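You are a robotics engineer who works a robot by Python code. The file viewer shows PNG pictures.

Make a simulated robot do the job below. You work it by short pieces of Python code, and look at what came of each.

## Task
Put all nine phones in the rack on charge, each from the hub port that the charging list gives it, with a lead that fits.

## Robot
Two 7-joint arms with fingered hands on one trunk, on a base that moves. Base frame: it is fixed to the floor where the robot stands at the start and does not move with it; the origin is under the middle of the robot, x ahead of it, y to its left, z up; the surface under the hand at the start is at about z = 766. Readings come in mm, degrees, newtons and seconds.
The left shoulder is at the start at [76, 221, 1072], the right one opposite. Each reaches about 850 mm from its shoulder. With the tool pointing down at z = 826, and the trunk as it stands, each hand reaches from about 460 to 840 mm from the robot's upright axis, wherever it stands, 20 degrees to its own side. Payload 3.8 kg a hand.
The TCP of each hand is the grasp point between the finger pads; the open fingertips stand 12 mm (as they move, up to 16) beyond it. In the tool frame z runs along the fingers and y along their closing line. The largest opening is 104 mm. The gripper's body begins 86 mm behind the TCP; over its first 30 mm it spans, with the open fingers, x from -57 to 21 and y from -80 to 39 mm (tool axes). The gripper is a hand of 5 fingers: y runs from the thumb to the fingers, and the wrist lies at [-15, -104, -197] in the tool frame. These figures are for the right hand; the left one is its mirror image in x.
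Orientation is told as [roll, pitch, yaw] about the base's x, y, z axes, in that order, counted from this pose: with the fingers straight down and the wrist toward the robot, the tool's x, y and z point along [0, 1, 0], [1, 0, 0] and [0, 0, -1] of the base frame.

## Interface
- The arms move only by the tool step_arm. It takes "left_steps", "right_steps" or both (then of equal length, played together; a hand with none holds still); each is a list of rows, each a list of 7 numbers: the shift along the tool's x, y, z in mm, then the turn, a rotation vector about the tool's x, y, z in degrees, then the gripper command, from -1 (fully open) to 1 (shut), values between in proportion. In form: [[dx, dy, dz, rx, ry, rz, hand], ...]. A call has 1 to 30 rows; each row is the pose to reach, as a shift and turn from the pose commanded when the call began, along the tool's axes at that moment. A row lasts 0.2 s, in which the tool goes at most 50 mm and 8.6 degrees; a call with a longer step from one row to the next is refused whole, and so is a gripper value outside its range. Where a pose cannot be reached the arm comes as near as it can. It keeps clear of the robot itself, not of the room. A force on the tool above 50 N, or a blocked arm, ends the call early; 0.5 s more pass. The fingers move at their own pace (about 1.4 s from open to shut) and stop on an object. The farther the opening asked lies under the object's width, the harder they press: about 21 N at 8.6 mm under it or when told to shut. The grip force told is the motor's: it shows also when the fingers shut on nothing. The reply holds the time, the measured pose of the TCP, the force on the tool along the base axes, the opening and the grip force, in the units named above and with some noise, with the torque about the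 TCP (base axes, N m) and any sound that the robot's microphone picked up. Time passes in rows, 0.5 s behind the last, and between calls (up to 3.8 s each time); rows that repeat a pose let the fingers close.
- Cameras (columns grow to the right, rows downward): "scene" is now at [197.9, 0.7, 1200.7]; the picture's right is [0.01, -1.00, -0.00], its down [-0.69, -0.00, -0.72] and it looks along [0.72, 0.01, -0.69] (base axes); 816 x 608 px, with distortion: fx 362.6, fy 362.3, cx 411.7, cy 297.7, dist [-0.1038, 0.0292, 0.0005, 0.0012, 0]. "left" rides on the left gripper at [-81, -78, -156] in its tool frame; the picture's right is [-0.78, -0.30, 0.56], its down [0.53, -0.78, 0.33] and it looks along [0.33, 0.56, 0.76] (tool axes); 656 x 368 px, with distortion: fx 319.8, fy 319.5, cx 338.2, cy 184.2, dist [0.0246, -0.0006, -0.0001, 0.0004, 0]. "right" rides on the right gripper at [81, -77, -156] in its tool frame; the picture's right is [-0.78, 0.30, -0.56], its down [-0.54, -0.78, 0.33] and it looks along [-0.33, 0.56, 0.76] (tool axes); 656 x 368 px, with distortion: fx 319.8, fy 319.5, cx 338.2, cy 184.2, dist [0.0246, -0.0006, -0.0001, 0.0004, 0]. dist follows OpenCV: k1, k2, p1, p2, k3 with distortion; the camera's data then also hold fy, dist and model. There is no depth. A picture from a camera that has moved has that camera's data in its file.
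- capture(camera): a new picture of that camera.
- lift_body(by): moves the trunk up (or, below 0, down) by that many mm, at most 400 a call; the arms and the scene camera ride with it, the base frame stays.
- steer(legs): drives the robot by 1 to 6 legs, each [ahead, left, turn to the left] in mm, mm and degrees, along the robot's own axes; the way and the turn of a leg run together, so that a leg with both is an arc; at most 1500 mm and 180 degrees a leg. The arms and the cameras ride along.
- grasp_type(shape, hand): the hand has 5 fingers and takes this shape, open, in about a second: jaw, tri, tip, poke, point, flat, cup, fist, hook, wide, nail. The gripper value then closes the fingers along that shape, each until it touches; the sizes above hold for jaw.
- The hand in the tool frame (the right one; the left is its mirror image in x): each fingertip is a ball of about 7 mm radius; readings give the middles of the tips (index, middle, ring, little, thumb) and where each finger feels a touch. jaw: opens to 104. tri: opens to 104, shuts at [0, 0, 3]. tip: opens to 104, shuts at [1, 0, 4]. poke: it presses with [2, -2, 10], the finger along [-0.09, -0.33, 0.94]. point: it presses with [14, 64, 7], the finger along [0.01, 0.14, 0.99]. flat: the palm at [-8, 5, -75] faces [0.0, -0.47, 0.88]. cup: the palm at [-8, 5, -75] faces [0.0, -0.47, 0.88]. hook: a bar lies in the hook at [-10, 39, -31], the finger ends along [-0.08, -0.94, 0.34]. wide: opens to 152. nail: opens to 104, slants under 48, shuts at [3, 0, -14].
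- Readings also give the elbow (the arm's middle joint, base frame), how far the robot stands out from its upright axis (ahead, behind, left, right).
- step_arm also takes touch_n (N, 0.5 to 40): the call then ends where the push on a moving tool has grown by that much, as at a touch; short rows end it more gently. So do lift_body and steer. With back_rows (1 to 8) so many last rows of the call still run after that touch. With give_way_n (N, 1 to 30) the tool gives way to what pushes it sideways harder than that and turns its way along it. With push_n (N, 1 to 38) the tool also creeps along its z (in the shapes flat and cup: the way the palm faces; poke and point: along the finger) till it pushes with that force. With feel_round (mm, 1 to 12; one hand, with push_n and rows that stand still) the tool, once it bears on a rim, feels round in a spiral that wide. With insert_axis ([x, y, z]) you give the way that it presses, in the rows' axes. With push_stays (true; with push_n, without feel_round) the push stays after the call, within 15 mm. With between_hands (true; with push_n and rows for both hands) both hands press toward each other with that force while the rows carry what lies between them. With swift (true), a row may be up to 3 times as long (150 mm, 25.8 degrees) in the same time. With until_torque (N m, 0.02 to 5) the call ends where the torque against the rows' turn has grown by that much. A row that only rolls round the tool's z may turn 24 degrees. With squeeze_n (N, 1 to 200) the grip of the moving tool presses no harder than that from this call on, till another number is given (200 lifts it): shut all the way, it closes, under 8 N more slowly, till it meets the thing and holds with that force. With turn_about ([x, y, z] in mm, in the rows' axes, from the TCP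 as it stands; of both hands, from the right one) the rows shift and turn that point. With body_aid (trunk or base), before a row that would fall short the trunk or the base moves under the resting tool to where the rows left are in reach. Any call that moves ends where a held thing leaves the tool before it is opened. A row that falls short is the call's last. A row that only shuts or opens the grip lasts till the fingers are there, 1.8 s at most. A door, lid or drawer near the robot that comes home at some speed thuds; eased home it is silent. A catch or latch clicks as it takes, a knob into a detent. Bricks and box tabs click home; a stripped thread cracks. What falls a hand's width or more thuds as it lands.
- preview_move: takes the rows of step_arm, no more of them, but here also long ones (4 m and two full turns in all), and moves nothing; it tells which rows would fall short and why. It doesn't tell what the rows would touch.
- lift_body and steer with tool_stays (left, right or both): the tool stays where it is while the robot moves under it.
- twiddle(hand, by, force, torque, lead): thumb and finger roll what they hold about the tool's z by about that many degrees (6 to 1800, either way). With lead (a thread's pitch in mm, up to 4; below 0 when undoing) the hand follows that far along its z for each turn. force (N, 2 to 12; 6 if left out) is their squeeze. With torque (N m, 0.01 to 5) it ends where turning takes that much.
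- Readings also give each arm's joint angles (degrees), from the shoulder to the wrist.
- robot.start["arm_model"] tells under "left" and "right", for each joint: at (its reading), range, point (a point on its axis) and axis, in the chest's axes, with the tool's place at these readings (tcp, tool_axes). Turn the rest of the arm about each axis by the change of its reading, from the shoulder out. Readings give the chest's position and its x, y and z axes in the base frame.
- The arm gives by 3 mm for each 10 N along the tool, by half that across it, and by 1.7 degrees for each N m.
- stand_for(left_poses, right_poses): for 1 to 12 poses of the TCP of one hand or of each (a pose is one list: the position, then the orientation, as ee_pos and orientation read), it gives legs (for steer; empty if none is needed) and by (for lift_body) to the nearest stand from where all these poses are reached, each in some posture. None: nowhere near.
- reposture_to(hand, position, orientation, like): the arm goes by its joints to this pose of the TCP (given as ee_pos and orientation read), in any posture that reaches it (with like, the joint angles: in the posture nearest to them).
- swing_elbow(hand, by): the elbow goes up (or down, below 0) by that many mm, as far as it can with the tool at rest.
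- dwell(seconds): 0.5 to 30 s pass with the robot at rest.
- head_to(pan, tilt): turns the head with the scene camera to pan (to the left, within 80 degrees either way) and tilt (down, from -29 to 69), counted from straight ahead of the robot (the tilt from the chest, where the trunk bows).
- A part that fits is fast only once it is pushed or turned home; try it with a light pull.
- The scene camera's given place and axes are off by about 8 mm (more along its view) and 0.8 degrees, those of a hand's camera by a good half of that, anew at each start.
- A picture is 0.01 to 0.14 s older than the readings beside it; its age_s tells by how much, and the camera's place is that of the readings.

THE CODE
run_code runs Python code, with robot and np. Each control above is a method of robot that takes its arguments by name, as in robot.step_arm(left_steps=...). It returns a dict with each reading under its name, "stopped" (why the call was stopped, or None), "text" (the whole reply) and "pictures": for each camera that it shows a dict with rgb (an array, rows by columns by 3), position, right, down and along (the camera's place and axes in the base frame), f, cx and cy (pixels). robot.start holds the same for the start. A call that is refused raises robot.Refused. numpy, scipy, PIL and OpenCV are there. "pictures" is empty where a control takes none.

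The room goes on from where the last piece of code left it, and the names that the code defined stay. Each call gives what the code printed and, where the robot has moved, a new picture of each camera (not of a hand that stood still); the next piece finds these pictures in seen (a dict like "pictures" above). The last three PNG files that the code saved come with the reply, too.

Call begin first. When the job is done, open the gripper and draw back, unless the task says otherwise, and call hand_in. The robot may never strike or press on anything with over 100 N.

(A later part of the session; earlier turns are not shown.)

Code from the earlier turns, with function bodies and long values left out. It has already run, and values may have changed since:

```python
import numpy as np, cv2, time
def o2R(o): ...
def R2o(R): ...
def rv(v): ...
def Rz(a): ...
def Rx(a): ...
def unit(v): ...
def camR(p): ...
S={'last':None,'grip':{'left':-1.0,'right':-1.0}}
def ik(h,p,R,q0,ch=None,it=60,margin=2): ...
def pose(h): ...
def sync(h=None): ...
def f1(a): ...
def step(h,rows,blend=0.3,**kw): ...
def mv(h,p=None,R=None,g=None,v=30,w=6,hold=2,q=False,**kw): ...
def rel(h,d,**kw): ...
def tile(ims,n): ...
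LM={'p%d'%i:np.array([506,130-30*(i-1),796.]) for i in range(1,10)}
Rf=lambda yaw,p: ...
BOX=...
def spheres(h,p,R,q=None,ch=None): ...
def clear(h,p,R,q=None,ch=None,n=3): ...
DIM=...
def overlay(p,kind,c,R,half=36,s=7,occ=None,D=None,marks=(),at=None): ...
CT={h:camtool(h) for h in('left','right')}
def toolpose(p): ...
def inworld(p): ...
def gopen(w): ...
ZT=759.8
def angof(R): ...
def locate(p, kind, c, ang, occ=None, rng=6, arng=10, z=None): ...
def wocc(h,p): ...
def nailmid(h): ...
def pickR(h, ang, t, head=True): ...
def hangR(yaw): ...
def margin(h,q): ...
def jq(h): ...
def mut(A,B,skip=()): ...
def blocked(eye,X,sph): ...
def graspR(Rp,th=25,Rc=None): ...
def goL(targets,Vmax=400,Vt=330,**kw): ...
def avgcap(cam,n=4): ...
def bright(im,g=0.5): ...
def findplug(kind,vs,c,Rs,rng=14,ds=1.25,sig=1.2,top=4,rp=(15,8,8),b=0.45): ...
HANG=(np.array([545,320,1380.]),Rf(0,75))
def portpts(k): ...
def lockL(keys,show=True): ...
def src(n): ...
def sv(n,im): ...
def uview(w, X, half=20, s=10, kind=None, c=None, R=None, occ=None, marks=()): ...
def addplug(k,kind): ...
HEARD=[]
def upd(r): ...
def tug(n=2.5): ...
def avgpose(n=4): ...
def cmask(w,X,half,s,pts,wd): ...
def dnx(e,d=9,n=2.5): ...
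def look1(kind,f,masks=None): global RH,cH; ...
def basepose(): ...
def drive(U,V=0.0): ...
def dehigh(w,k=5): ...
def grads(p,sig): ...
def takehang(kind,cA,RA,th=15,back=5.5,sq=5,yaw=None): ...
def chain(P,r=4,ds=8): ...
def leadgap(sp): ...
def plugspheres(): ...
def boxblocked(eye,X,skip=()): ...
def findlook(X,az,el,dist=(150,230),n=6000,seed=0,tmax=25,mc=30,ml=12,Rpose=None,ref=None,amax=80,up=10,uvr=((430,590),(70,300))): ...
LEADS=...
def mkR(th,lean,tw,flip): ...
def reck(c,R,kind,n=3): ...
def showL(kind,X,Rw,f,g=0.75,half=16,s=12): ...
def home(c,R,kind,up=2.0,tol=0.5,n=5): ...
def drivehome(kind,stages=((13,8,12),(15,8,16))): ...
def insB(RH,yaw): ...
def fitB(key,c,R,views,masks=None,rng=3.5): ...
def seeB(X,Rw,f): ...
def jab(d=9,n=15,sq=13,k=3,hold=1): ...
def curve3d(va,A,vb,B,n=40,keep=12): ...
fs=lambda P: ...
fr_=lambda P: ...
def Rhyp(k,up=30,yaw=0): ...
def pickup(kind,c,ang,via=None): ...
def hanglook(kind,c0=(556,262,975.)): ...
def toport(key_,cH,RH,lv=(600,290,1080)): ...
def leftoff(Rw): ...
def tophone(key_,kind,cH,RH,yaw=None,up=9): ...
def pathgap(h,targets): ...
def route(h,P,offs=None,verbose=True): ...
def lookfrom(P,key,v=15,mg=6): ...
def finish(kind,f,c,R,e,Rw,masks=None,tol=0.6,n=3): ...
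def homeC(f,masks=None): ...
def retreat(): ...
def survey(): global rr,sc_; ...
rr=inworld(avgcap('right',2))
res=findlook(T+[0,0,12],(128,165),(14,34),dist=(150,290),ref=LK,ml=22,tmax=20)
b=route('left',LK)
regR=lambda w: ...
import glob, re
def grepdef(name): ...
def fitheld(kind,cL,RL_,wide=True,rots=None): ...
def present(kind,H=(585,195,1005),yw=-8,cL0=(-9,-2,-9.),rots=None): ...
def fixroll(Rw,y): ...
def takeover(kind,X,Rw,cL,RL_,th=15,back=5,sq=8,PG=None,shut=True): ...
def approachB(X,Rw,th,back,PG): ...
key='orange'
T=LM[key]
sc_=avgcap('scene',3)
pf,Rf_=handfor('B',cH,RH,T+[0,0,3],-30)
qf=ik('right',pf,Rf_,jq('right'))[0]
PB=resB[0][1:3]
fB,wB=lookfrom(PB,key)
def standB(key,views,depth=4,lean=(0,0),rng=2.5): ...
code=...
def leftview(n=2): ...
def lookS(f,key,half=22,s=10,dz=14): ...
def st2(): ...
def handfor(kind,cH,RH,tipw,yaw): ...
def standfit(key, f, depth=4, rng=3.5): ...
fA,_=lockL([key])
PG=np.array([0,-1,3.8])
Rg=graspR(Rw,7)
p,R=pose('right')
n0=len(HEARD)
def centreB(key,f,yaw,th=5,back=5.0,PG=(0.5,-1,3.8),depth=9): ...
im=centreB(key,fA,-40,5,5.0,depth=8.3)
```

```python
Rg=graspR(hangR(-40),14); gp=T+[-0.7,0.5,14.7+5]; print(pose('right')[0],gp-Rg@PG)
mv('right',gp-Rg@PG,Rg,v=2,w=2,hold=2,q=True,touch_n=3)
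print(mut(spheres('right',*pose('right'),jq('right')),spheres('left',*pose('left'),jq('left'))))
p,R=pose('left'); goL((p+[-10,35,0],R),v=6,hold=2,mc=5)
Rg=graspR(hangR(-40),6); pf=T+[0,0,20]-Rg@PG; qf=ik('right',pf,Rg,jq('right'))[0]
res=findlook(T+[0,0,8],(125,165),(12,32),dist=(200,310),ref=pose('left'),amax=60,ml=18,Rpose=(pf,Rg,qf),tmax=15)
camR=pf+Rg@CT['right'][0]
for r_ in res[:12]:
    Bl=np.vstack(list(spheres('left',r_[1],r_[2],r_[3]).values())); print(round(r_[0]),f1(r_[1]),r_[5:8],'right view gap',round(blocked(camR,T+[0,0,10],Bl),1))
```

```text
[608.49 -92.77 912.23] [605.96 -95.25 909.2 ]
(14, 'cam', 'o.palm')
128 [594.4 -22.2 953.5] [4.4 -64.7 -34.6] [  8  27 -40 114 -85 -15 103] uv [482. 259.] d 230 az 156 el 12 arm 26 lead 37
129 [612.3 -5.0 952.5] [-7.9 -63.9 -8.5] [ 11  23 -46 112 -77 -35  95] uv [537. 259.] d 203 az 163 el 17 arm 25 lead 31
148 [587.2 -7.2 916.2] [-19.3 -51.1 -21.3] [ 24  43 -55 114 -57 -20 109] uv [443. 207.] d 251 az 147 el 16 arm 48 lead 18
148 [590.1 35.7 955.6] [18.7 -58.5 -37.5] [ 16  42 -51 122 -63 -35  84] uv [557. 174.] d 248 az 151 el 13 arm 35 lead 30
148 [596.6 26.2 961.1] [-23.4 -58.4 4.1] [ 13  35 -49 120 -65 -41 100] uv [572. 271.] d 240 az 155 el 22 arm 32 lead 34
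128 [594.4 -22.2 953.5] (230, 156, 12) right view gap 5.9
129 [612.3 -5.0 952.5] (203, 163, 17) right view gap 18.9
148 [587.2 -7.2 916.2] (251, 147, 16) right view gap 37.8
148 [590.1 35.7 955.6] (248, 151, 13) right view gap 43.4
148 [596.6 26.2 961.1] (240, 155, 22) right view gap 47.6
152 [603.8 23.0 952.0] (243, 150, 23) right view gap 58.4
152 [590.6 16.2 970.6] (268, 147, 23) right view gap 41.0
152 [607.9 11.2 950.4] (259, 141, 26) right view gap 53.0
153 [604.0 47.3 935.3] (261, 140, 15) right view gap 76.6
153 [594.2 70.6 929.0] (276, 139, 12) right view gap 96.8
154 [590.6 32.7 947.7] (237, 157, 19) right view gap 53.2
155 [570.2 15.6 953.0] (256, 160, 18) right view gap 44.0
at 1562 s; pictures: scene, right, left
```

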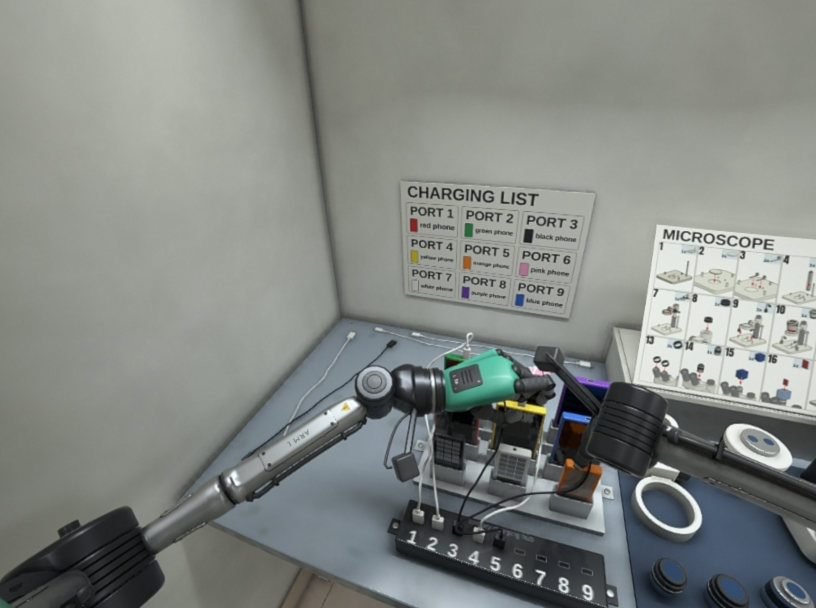

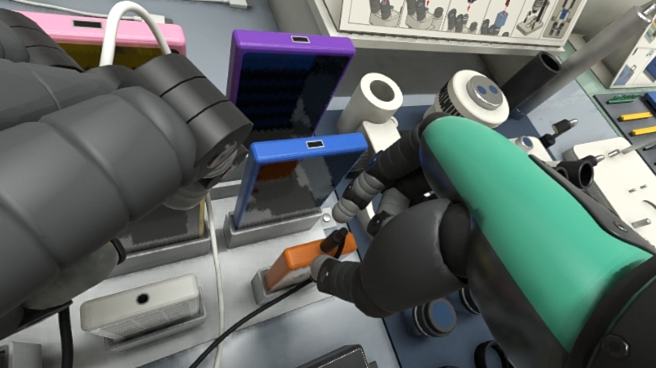

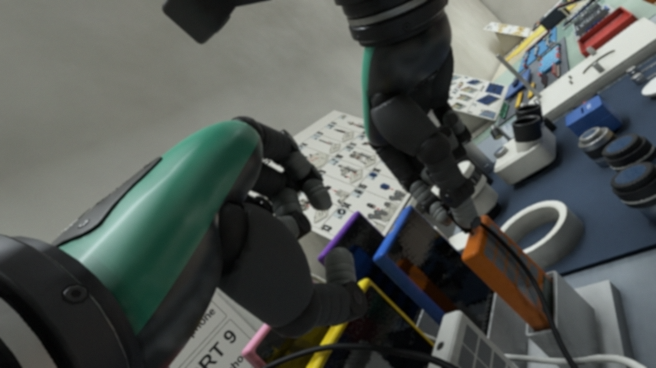

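```python
PB=res[1][1:3]; fB,wB=lookfrom(PB,key)
code='''
def rightfit(key,depth):
    T=LM[key]; r=avgcap('right',3); r['rgb']=bright(r['rgb'],0.6); wr=inworld(r); occ=wocc('right',r); tp,tR=toolpose(r); X0=T+[0,0,DIM['B']['L']/2+DIM['B']['sl']-depth]; u=unit(X0-wr['position'])
    Xi,Ri,sc,cs,e=findplug('B',[(wr,occ)],X0,[rv(u*a)@hangR(0) for a in(-3,0,3)],rng=3.5,ds=0.7,top=2,rp=(2,2,2))
    u=unit(Xi-wr['position']); Xr=Xi+u*(X0[2]-Xi[2])/u[2]; return Xr,tp,tR,sc,uview(wr,T+[0,0,14],22,10,'B',Xi,Ri,occ,portpts(key))
def centreB(key,yaw,th=6,back=5.0,PG=(0.5,-1,3.8),depth=9):
    PG=np.array(PG,float); Rg=graspR(hangR(yaw),th)
    for it in range(4):
        Xr,tp,tR,sc,im=rightfit(key,depth); e=Xr+[0,0,back]-(tp+tR@PG); et=tR.T@e; print('sees',f1(Xr-LM[key]),'sc %.2f'%sc,'off',f1(et))
        if it==3 or(it and abs(et[0])<0.45 and abs(et[1])<0.9 and abs(et[2])<1.3): break
        p,Rc=pose('right'); mv('right',p+Rc@PG+e*(1 if it==0 else 0.6)-Rg@PG,Rg,v=2,w=2,hold=3,q=True)
    return im
'''
open('/workdir/runs/start0/lib49.py','w').write(code); exec(code)
im=centreB(key,-40,7,5.0,depth=8.3); sv('a.png',tile([im,lookS(fB,key)],2))
```

```text
route via ['[619.6 34.3 964.9]'] lead gap 18 clear 29
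Traceback (most recent call last):
  File "code288", line 1, in <module>
    PB=res[1][1:3]; fB,wB=lookfrom(PB,key)
                          ~~~~~~~~^^^^^^^^
TypeError: 'numpy.ndarray' object is not callable
at 1567 s; pictures: scene, left
```

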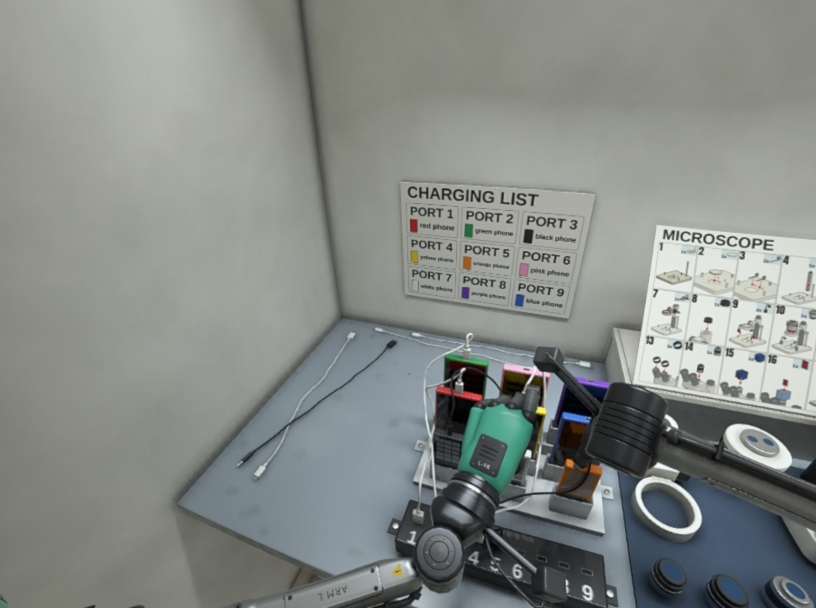

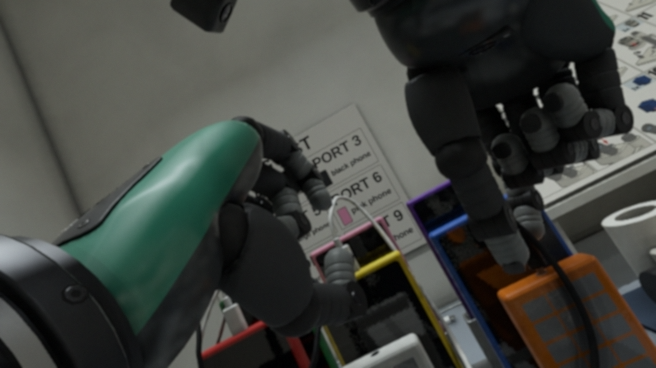

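```python
import ast
defs={}
for f in sorted(glob.glob('/workdir/runs/start0/lib*.py'),key=lambda s:int(re.findall(r'lib(\d*)\.py',s)[0] or 0)):
    t=open(f).read()
    try:
        for n in ast.parse(t).body:
            if isinstance(n,ast.FunctionDef): defs[n.name]=(f,ast.get_source_segment(t,n))
    except Exception as ex: print(f,ex)
bad=[k for k in defs if not callable(globals().get(k))]; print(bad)
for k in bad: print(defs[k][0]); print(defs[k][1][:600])
```

```text
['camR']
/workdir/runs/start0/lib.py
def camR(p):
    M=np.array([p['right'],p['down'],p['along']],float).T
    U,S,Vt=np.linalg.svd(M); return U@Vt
at 1567 s; pictures: none, as the robot has not moved
```

```python
exec(defs['camR'][1])
fB,_=lockL([key])
code='''
def rightfit(key,depth):
    T=LM[key]; r=avgcap('right',3); r['rgb']=bright(r['rgb'],0.6); wr=inworld(r); occ=wocc('right',r); tp,tR=toolpose(r); X0=T+[0,0,DIM['B']['L']/2+DIM['B']['sl']-depth]; u=unit(X0-wr['position'])
    Xi,Ri,sc,cs,e=findplug('B',[(wr,occ)],X0,[rv(u*a)@hangR(0) for a in(-3,0,3)],rng=3.5,ds=0.7,top=2,rp=(2,2,2))
    u=unit(Xi-wr['position']); Xr=Xi+u*(X0[2]-Xi[2])/u[2]; return Xr,tp,tR,sc,uview(wr,T+[0,0,14],22,10,'B',Xi,Ri,occ,portpts(key))
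def centreB(key,yaw,th=6,back=5.0,PG=(0.5,-1,3.8),depth=9):
    PG=np.array(PG,float); Rg=graspR(hangR(yaw),th)
    for it in range(4):
        Xr,tp,tR,sc,im=rightfit(key,depth); e=Xr+[0,0,back]-(tp+tR@PG); et=tR.T@e; print('sees',f1(Xr-LM[key]),'sc %.2f'%sc,'off',f1(et))
        if it==3 or(it and abs(et[0])<0.45 and abs(et[1])<0.9 and abs(et[2])<1.3): break
        p,Rc=pose('right'); mv('right',p+Rc@PG+e*(1 if it==0 else 0.6)-Rg@PG,Rg,v=2,w=2,hold=3,q=True)
    return im
'''
open('/workdir/runs/start0/lib49.py','w').write(code); exec(code)
im=centreB(key,-40,7,5.0,depth=8.3); sv('a.png',tile([im,lookS(fB,key)],2))
```

```text
left lock [0.2 -0.1 0.8] 0.24
sees [-0.5 -0.2 14.7] sc 1.55 off [-1.9 0.0 -0.5]
sees [-0.5 -0.5 14.7] sc 1.41 off [-0.3 0.6 -0.1]
at 1568 s; pictures: scene, right, a.png
```

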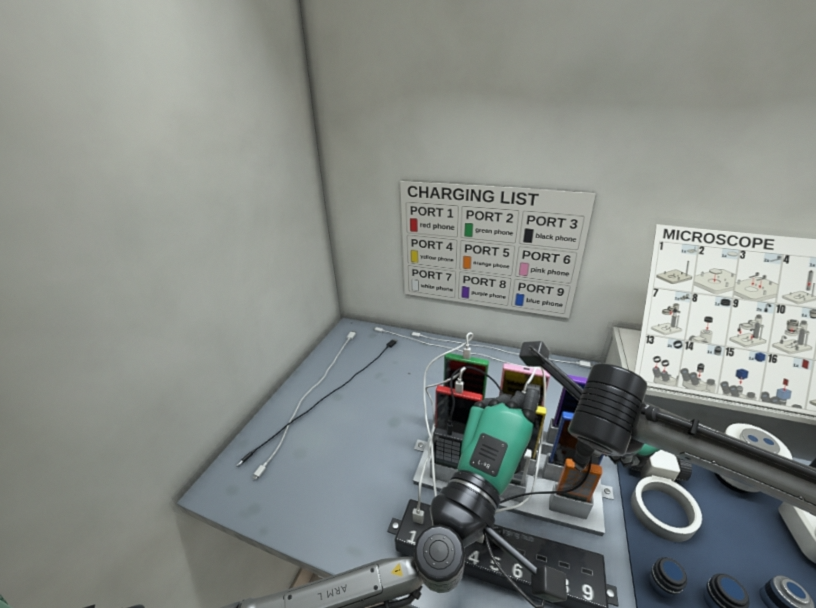

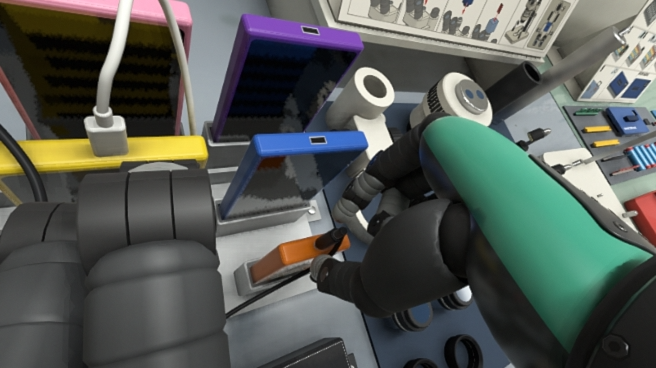

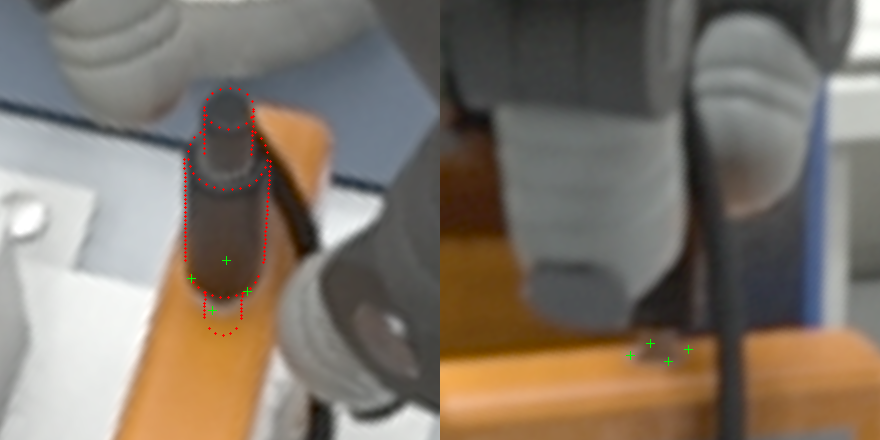

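```python
step('right',[[0,0,0,0,0,0,1]]*5,squeeze_n=9); st2(); print(pose('right')[0]); sv('a.png',lookS(fB,key))
```

```text
R tips [1.4 8.3 3.5] [-0.2 -8.9 3.0] [[1.3, 3.5, 4.6], None, None, None, [1.6, -3.8, 3.1]] gf 9.3 F [-0.1 -0.1 0.0] L None [0.2 0.1 0.1]
[605.47 -96.33 909.  ]
at 1570 s; pictures: scene, right, a.png
```

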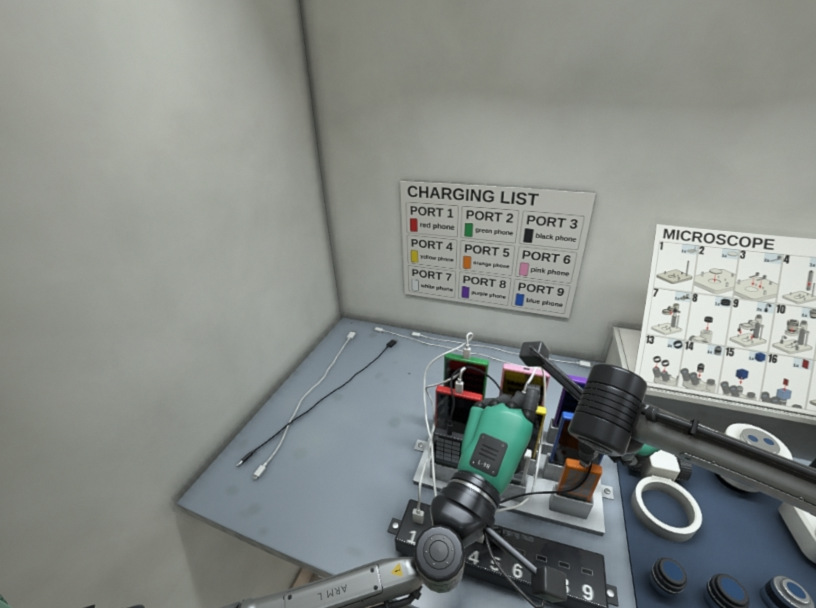

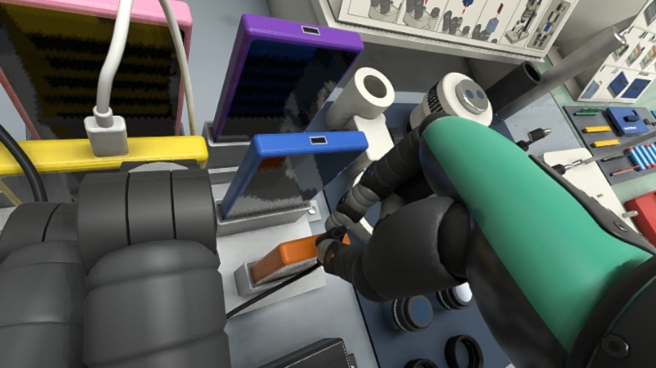

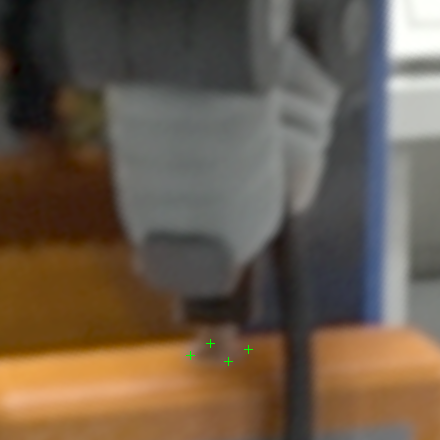

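```python
p,R=pose('right'); mv('right',p+R@[0.6,0,0],R,v=1,hold=1,q=True)
n0=len(HEARD); jab(10,n=16,sq=10); print(HEARD[n0:])
step('right',[[0,0,0,0,0,0,gopen(20)]]*2,squeeze_n=200); sync('right'); rel('right',[0,0,8],v=3,q=True); st2()
sv('a.png',tile([rightfit(key,12)[4],lookS(fB,key)],2))
```

```text
jab F [-1.0 -1.0 10.9] z 905.2 tips [1.8 7.5 2.6] [-0.2 -8.9 3.0] [[1.0, 4.0, 2.9], None, None, None, [0.8, -5.2, 3.1]] 
[]
R p [604.5 -95.5 907.2] o [7.1 0.2 -40.1] F [-0.2 -0.0 -0.1] gap 19.1 gf 0.0 {"right joints allow a turn about the tool's z of": [70.0, -260.0]} 
   err 7.8 mm 0.5 deg
R tips [0.7 16.9 4.3] [0.0 -17.9 3.3] None gf 0.0 F [-0.2 -0.0 -0.1] L None [0.1 0.2 -0.2]
at 1576 s; pictures: scene, right, a.png
```

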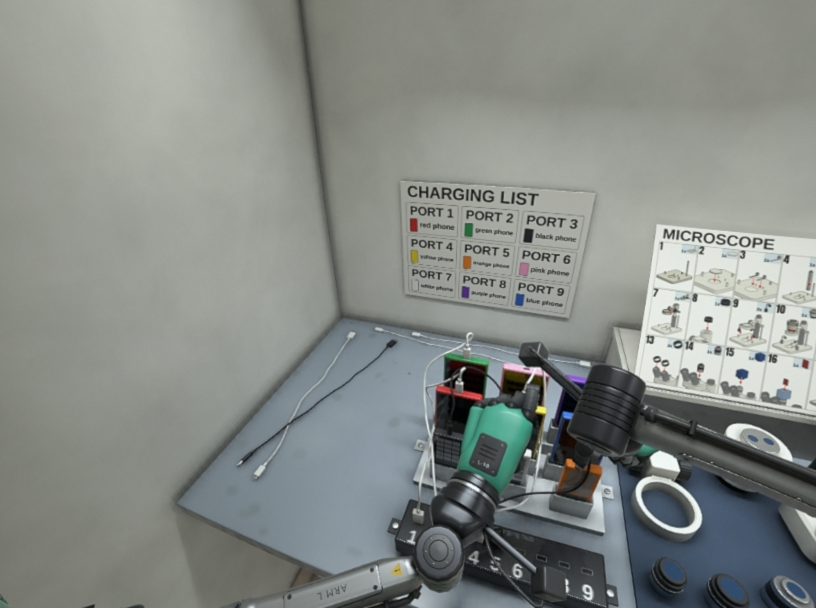

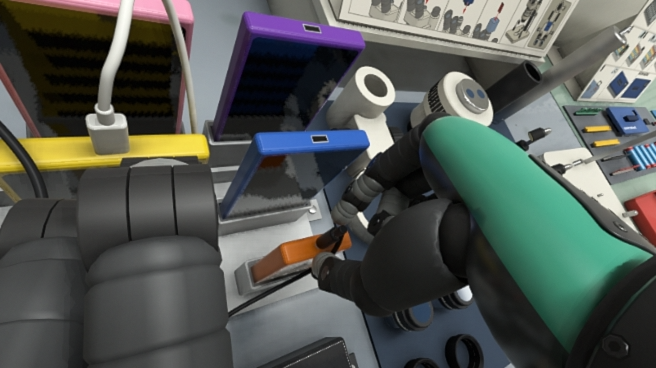

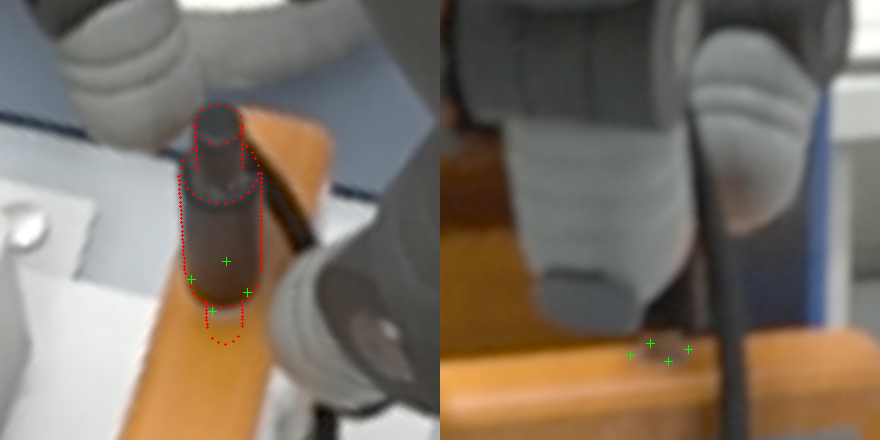

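```python
im=centreB(key,-40,7,5.5,PG=(0.2,-1,3.8),depth=9.5)
step('right',[[0,0,0,0,0,0,1]]*5,squeeze_n=10); st2(); print(pose('right')[0])
n0=len(HEARD); jab(14,n=17,sq=12); print(HEARD[n0:])
p,R=pose('right'); step('right',[list(R.T@np.array([0,0,7.]))+[0,0,0,gopen(20)]]*3,squeeze_n=200); sync('right'); rel('right',[0,0,6],v=3,q=True); st2(); print(HEARD[n0:])
sv('a.png',tile([rightfit(key,12)[4],lookS(fB,key)],2))
```

```text
sees [-0.3 0.2 13.5] sc 1.45 off [0.5 0.8 -1.4]
sees [-0.6 -0.3 13.5] sc 1.43 off [0.3 0.6 -0.6]
R tips [0.5 6.2 4.6] [0.3 -11.5 3.0] [[0.9, 1.6, 3.8], None, None, None, [0.3, -6.9, 2.0]] gf 4.3 F [0.2 -0.2 0.0] L None [0.1 -0.0 -0.2]
[605.58 -95.7  908.26]
   HEARD 1580.0 snap
jab F [-0.2 -3.3 7.3] z 898.4 tips [3.5 6.4 4.2] [-3.0 -8.5 1.7] [[2.7, 2.0, 4.3], None, None, None, [-0.4, -5.2, 2.6]] 
[(1580.0, 'snap')]
R tips [1.1 17.3 3.8] [-0.5 -18.2 3.0] None gf 0.0 F [0.1 0.0 0.2] L None [0.0 0.4 -0.1]
[(1580.0, 'snap')]
at 1582 s; pictures: scene, a.png
```

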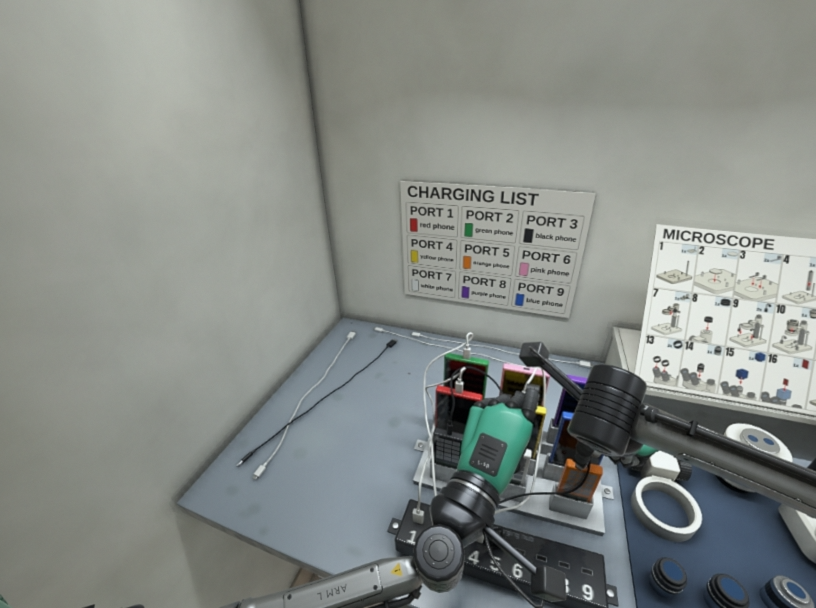

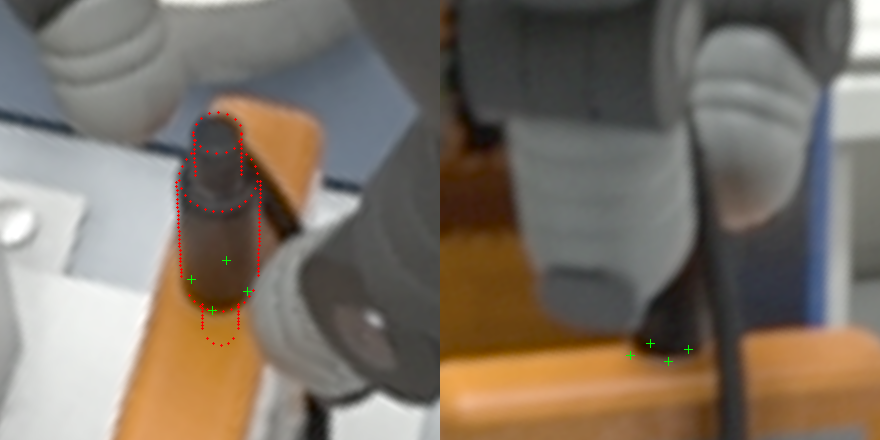

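```python
rel('right',[0,0,40],v=8,q=True); addplug(key,'B')
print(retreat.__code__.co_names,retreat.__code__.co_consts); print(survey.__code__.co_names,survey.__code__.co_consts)
p,R=pose('left'); b=route('left',(np.array([590,200,1050.]),R)); goL(b[1],v=12); st2()
```

```text
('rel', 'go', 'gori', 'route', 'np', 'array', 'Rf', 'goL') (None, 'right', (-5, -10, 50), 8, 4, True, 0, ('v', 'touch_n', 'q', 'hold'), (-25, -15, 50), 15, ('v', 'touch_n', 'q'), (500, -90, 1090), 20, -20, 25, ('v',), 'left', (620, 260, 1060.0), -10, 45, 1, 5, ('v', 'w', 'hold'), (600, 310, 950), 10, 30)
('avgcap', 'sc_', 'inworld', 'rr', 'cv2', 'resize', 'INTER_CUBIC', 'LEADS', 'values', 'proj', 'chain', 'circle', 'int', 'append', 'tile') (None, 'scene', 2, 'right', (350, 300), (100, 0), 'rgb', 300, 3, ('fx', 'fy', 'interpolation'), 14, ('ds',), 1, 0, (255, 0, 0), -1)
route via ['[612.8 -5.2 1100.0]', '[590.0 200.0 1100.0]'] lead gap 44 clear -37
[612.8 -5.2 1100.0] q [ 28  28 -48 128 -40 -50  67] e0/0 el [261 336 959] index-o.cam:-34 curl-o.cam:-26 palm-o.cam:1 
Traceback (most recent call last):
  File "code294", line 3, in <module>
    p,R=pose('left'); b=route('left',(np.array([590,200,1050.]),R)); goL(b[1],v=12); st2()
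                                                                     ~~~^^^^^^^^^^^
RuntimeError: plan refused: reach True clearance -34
at 1584 s; pictures: scene, right
```

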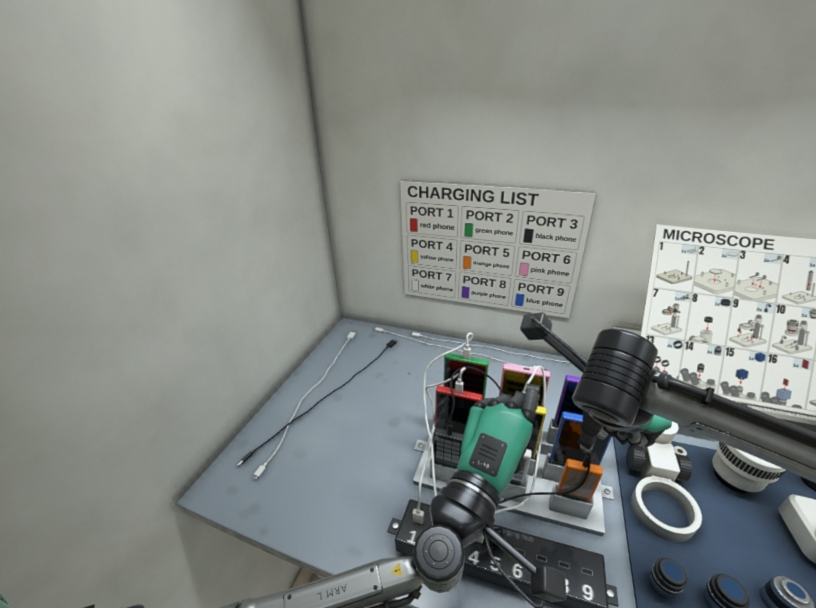

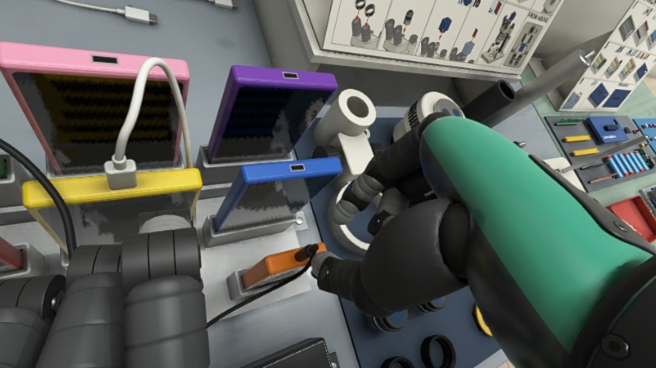

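```python
retreat(); im=survey(); sv('a.png',im)
```

```text
route via ['[620.0 305.0 1060.0]'] lead gap 28 clear -60
at 1607 s; pictures: scene, right, left, a.png
```

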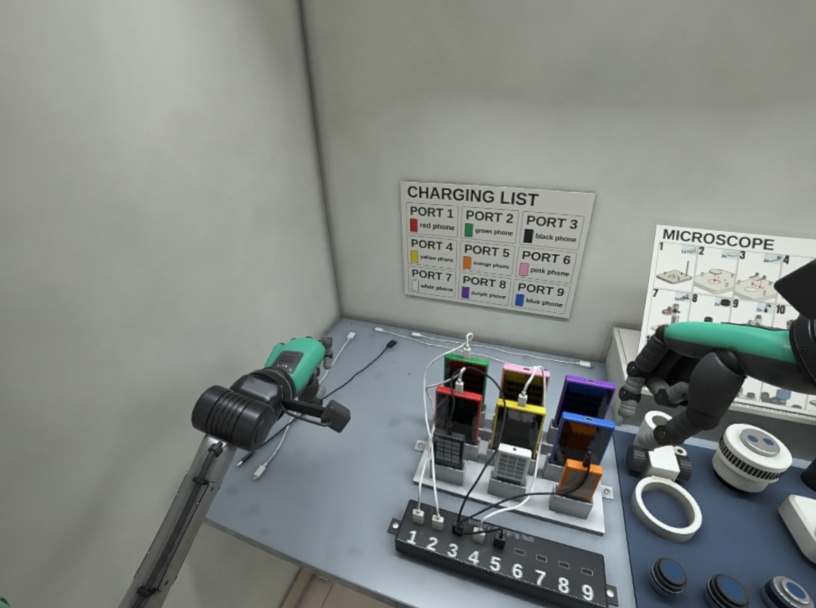

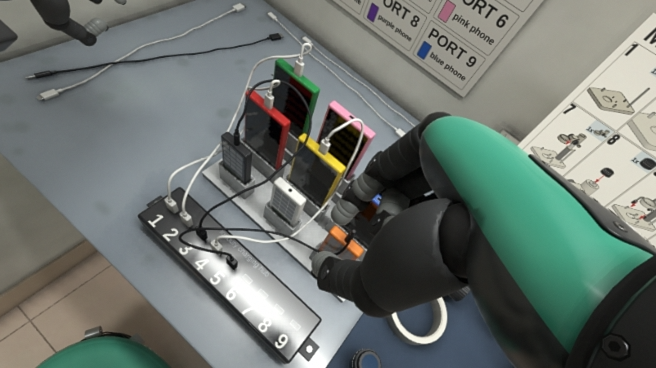

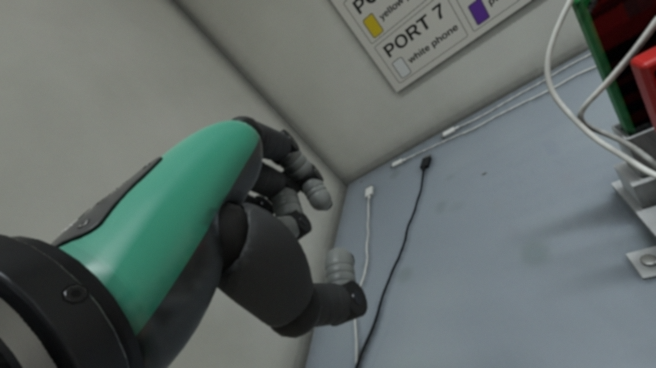

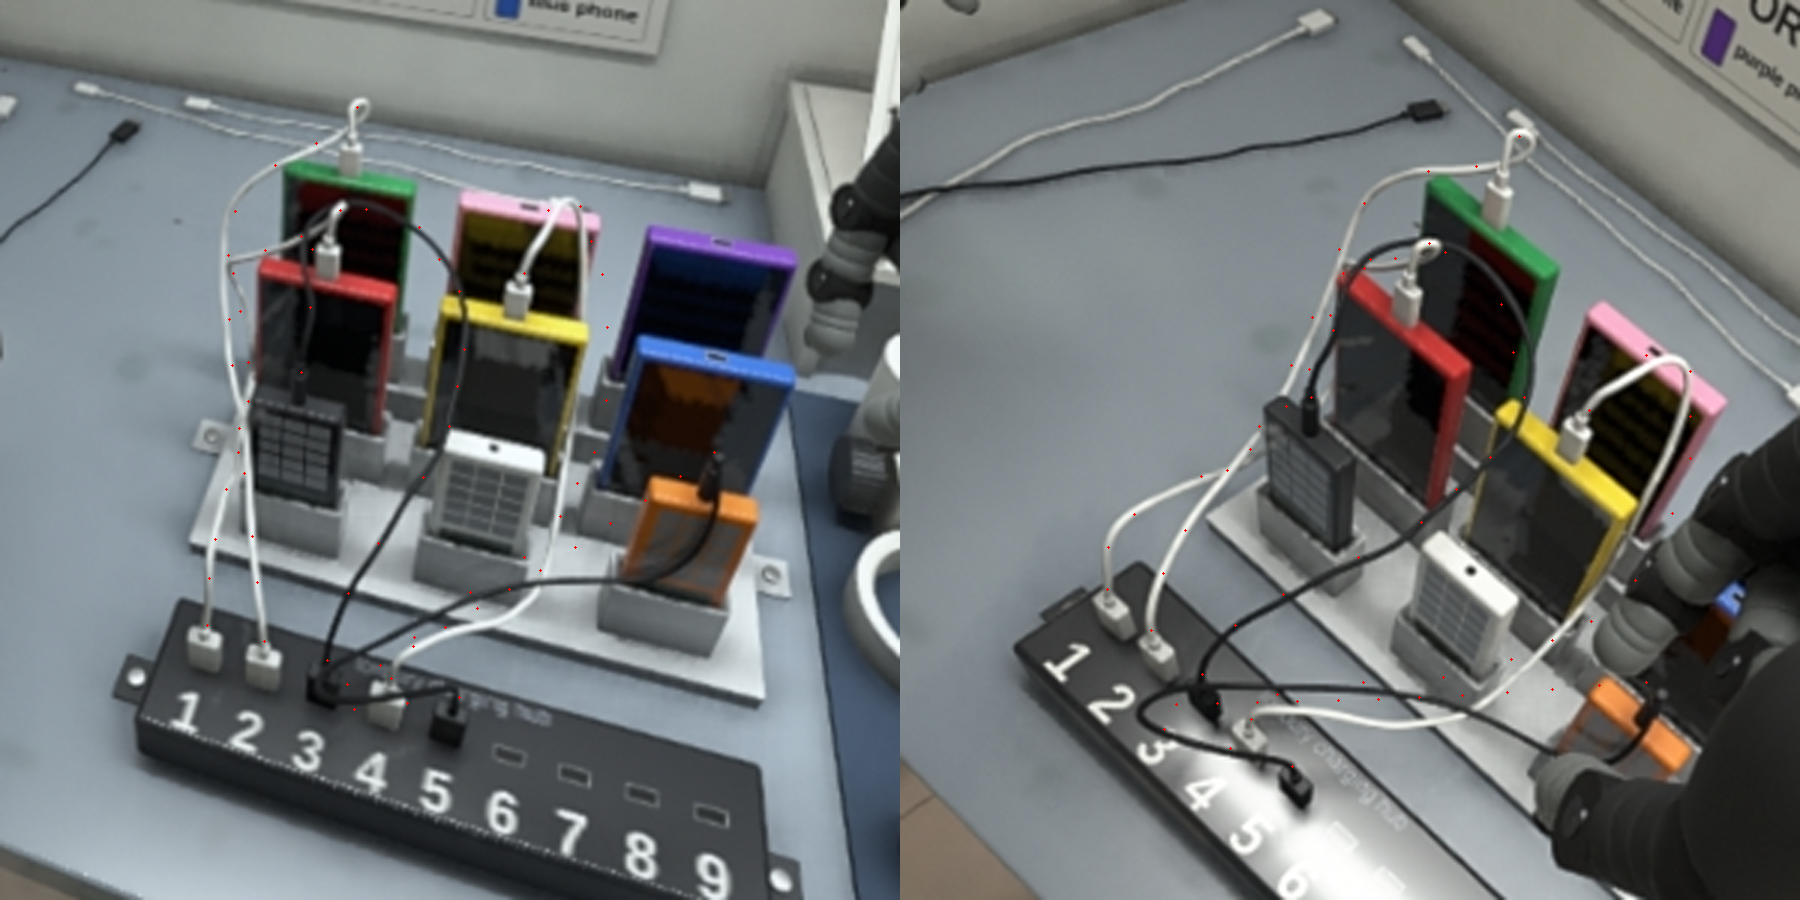

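```python
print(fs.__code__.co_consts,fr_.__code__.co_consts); src('curve3d')
ps=[(455,692),(400,697),(345,702),(315,692),(330,672),(400,630),(480,592),(560,580),(630,578),(680,555),(712,510),(716,465)]
pr=[(1290,768),(1240,755),(1180,740),(1142,715),(1165,692),(1250,687),(1350,690),(1450,705),(1540,745),(1600,765),(1640,745),(1658,695)]
c5=curve3d(sc_,fs(ps),rr,fr_(pr)); print(np.round(c5))
ps=[(392,680),(420,645),(480,625),(530,595),(555,520),(575,420),(585,300),(580,215),(560,202),(535,240),(520,275)]
pr=[(1250,722),(1290,710),(1400,722),(1470,712),(1550,640),(1630,550),(1675,450),(1688,380),(1660,360),(1610,390),(1580,420)]
c4=curve3d(sc_,fs(ps),rr,fr_(pr)); print(np.round(c4)); print(np.round(LEADS['l4']))
```

```text
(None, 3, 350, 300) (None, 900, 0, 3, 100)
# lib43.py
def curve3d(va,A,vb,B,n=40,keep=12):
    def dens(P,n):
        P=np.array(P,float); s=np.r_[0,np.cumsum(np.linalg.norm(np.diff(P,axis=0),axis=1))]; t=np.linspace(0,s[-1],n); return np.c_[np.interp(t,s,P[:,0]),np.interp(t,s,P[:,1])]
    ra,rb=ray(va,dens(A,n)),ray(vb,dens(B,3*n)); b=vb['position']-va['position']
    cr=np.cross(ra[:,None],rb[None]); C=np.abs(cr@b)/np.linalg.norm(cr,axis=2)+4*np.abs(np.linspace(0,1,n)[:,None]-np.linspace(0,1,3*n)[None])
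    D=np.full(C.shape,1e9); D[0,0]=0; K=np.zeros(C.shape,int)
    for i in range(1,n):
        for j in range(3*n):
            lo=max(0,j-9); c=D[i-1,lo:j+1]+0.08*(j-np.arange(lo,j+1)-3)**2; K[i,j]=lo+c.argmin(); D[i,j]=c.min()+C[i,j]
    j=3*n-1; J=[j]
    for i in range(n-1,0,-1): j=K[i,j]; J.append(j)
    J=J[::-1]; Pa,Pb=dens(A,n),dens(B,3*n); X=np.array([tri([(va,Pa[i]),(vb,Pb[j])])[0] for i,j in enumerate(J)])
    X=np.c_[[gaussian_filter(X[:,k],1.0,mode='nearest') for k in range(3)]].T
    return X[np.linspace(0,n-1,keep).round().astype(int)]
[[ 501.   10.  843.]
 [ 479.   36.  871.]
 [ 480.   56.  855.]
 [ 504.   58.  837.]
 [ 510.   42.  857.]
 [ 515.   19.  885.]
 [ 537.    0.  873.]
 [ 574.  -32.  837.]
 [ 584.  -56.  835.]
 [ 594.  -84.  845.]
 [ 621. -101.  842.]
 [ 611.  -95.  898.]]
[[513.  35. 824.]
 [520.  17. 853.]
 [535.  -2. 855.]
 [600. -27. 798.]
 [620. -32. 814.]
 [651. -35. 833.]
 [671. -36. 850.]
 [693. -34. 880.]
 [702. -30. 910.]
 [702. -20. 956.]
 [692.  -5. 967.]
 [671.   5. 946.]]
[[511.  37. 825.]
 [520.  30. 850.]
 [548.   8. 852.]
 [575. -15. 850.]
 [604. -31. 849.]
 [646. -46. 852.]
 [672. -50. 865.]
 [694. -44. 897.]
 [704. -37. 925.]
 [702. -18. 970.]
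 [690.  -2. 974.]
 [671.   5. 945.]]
at 1607 s; pictures: none, as the robot has not moved
```

```python
LEADS['l5']=np.array([(506,6,828),(500,10,840),(485,36,853),(482,58,852),(495,58,848),(512,35,857),(535,0,860),(565,-32,850),(585,-60,850),(592,-85,868),(602,-95,905),(606,-95,914.)])
LEADS['l4']=np.array([(511,37,825),(520,25,847),(540,0,847),(590,-25,828),(640,-35,832),(671,-36,850),(693,-34,880),(702,-30,915),(702,-20,960),(692,-5,972),(671,5,946.)])
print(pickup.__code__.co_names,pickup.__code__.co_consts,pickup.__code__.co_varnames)
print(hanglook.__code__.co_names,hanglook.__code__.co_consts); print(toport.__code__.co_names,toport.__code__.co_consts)
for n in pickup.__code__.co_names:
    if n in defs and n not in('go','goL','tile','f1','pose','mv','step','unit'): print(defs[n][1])
print(defs['nip'][1]); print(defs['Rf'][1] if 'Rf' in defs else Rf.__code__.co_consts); print(HANG[0],R2o(HANG[1]))
```

```text
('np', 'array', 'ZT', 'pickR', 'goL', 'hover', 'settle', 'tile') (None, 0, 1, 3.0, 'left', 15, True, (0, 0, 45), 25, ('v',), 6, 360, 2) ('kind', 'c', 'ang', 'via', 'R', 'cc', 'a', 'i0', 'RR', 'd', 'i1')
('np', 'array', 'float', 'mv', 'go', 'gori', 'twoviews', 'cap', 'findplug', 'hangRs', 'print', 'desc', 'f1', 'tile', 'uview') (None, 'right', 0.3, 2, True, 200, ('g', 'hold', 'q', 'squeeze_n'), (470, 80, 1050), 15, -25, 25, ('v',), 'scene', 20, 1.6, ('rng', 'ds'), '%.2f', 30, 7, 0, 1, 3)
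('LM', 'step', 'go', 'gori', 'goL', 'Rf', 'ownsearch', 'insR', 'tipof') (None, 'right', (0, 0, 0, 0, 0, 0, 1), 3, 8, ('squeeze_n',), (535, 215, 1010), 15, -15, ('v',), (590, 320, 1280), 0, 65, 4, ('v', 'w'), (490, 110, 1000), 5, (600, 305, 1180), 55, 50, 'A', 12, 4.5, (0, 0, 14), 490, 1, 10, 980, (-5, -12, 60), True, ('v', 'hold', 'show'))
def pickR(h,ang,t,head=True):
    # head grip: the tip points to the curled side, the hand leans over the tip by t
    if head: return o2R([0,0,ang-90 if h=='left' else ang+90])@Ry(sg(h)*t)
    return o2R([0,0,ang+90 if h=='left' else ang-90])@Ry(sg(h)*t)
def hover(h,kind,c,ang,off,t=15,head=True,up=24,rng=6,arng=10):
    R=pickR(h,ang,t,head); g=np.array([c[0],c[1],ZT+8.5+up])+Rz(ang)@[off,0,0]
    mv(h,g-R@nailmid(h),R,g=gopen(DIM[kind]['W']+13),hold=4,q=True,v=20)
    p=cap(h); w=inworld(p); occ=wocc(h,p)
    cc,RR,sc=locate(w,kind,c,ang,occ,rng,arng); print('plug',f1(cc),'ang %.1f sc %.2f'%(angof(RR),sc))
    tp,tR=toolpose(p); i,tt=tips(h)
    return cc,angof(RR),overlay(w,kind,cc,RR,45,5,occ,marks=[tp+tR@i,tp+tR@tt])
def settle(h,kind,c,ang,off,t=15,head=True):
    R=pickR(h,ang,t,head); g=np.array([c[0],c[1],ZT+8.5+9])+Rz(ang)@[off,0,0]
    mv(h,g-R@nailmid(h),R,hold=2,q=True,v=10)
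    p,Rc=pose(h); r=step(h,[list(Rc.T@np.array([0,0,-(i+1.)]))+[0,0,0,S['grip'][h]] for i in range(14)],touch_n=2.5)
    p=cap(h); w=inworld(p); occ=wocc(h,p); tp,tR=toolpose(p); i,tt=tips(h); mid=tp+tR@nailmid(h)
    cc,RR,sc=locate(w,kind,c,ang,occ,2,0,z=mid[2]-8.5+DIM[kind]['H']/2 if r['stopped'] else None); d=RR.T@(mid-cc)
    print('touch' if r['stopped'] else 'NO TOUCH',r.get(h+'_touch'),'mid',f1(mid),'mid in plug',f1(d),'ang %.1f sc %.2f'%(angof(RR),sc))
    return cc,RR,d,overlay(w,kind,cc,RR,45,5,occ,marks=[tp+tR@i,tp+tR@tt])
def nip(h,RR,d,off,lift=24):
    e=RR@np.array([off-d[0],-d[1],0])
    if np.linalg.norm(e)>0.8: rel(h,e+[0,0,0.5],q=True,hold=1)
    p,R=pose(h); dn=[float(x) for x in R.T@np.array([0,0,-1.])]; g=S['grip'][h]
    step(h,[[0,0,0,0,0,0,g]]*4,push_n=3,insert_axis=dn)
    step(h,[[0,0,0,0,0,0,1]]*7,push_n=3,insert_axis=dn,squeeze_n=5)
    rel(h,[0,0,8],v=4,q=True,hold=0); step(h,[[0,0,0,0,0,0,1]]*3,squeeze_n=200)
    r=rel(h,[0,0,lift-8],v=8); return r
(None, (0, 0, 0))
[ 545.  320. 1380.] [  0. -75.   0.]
at 1607 s; pictures: none, as the robot has not moved
```

```python
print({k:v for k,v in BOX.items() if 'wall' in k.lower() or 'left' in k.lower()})
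for ang,c in((170,(537,478)),(180,(515,433))):
  for da in(0,-15,-25):
    for tilt in (0,8):
        R=pickR('left',ang+da,15)@Rx(tilt); g=np.array([c[0],c[1],ZT+8.5])+Rz(ang)@[3,0,0]; p=g-R@nailmid('left'); q,e=ik('left',p,R,jq('left'))
        print(ang,da,tilt,f1(R2o(R)),np.round(q),round(e,1),round(margin('left',q)),clear('left',p,R,q,n=4))
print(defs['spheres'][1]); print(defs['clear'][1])
```

```text
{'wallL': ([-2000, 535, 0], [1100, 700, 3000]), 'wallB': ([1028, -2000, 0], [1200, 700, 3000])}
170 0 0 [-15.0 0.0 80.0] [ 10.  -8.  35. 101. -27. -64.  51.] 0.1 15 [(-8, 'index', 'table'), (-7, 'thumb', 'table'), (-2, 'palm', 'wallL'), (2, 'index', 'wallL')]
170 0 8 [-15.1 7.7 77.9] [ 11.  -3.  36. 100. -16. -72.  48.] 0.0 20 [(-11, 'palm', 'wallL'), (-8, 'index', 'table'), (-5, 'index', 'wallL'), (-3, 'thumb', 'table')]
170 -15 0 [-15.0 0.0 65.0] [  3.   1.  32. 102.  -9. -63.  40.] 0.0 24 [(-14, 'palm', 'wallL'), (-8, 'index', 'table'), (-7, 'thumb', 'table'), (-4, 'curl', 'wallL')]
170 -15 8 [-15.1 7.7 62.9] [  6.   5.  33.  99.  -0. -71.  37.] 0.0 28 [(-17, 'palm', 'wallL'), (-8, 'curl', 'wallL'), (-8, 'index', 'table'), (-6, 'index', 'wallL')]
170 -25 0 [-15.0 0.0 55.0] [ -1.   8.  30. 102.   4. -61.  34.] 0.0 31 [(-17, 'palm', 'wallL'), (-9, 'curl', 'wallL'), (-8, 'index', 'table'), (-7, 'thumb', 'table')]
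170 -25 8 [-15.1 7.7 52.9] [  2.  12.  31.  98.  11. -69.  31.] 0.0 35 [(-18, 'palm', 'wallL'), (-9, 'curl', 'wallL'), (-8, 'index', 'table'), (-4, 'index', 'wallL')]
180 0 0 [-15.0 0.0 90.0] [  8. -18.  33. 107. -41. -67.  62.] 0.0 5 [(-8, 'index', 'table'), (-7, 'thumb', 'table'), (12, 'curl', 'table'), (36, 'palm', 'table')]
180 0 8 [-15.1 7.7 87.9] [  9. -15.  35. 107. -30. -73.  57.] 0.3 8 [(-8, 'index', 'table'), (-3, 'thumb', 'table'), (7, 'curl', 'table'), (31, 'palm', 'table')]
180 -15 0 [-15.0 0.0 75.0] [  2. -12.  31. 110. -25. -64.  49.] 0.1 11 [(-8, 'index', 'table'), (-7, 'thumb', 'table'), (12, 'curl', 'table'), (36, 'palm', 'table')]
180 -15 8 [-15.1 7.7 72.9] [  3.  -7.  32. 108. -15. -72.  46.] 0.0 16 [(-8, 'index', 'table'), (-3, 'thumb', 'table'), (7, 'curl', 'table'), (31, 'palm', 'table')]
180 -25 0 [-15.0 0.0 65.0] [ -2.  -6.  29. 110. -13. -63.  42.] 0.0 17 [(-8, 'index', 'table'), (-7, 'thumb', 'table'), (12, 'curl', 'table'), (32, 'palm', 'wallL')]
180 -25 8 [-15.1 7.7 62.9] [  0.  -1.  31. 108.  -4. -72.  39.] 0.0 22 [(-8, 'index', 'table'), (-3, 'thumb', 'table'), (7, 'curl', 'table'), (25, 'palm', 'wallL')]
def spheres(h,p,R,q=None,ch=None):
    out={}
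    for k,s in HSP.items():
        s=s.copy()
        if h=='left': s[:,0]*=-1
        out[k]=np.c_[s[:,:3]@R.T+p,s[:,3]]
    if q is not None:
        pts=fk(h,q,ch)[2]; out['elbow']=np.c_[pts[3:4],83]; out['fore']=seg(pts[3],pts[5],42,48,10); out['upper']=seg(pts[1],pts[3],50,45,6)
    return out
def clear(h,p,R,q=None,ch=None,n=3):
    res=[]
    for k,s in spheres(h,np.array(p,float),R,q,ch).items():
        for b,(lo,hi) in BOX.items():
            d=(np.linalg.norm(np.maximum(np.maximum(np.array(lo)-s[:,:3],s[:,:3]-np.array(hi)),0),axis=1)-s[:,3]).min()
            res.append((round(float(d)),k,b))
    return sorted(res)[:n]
at 1607 s; pictures: none, as the robot has not moved
```

```python
R=pickR('left',172,12)@Rx(-7); print(R2o(R))
goL([(np.array([560,380,900.]),o2R([0,-10,50]))],v=20,hold=0)
goL((np.array([535,445,ZT+60]),R),v=15,hold=4)
step('left',[[0,0,0,0,0,0,gopen(21)]]*2)
p=avgcap('left',2); w=inworld(p); occ=wocc('left',p)
S['deh']=5; cb,Rb,sc=locate(w,'B',[537,478],170,occ,10,20); print(cb,angof(Rb),sc); S['deh']=0
c4,R4,sc=locate(w,'C',[515,433],180,occ,10,20); print(c4,angof(R4),sc)
sv('a.png',tile([overlay(w,'B',cb,Rb,50,5,occ),overlay(w,'C',c4,R4,50,5,occ)],2))
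for t in(5,12):
  for tilt in(-3,-6,-9):
    R=pickR('left',angof(Rb),t)@Rx(tilt); g=np.array([cb[0],cb[1],ZT+8.5])+Rb[:,0]*3; p=g-R@nailmid('left'); q,e=ik('left',p,R,jq('left'))
    print(t,tilt,np.round(q),round(e,1),round(margin('left',q)),[c for c in clear('left',p,R,q,n=6) if c[2]!='table' or c[1]=='curl'])
```

```text
[-12.09  -6.85  83.46]
[534.19 478.28 763.8 ] 167.3741567267885 1.1049312928296562
[516.48 436.7  762.8 ] 177.07280451820543 1.21246508579542
5 -3 [  2.  17.  13.  98. -18. -79.  70.] 0.3 36 [(0, 'palm', 'wallL'), (3, 'index', 'wallL'), (10, 'curl', 'wallL'), (15, 'curl', 'table')]
5 -6 [  2.  16.  12.  98. -22. -78.  72.] 0.2 37 [(4, 'palm', 'wallL'), (5, 'index', 'wallL'), (11, 'curl', 'wallL'), (15, 'curl', 'table')]
5 -9 [  1.  16.  10.  98. -25. -78.  74.] 0.2 37 [(6, 'index', 'wallL'), (7, 'palm', 'wallL'), (13, 'curl', 'wallL'), (15, 'curl', 'table')]
12 -3 [ -1.  16.  15. 101. -16. -73.  73.] 0.0 39 [(-1, 'palm', 'wallL'), (3, 'index', 'wallL'), (9, 'curl', 'wallL'), (13, 'curl', 'table')]
12 -6 [ -2.  15.  14. 101. -20. -72.  76.] 0.3 38 [(2, 'palm', 'wallL'), (4, 'index', 'wallL'), (11, 'curl', 'wallL'), (13, 'curl', 'table')]
12 -9 [ -2.  15.  13. 101. -24. -71.  78.] 0.2 38 [(5, 'index', 'wallL'), (5, 'palm', 'wallL'), (12, 'curl', 'wallL'), (13, 'curl', 'table')]
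at 1613 s; pictures: scene, left, a.png
```

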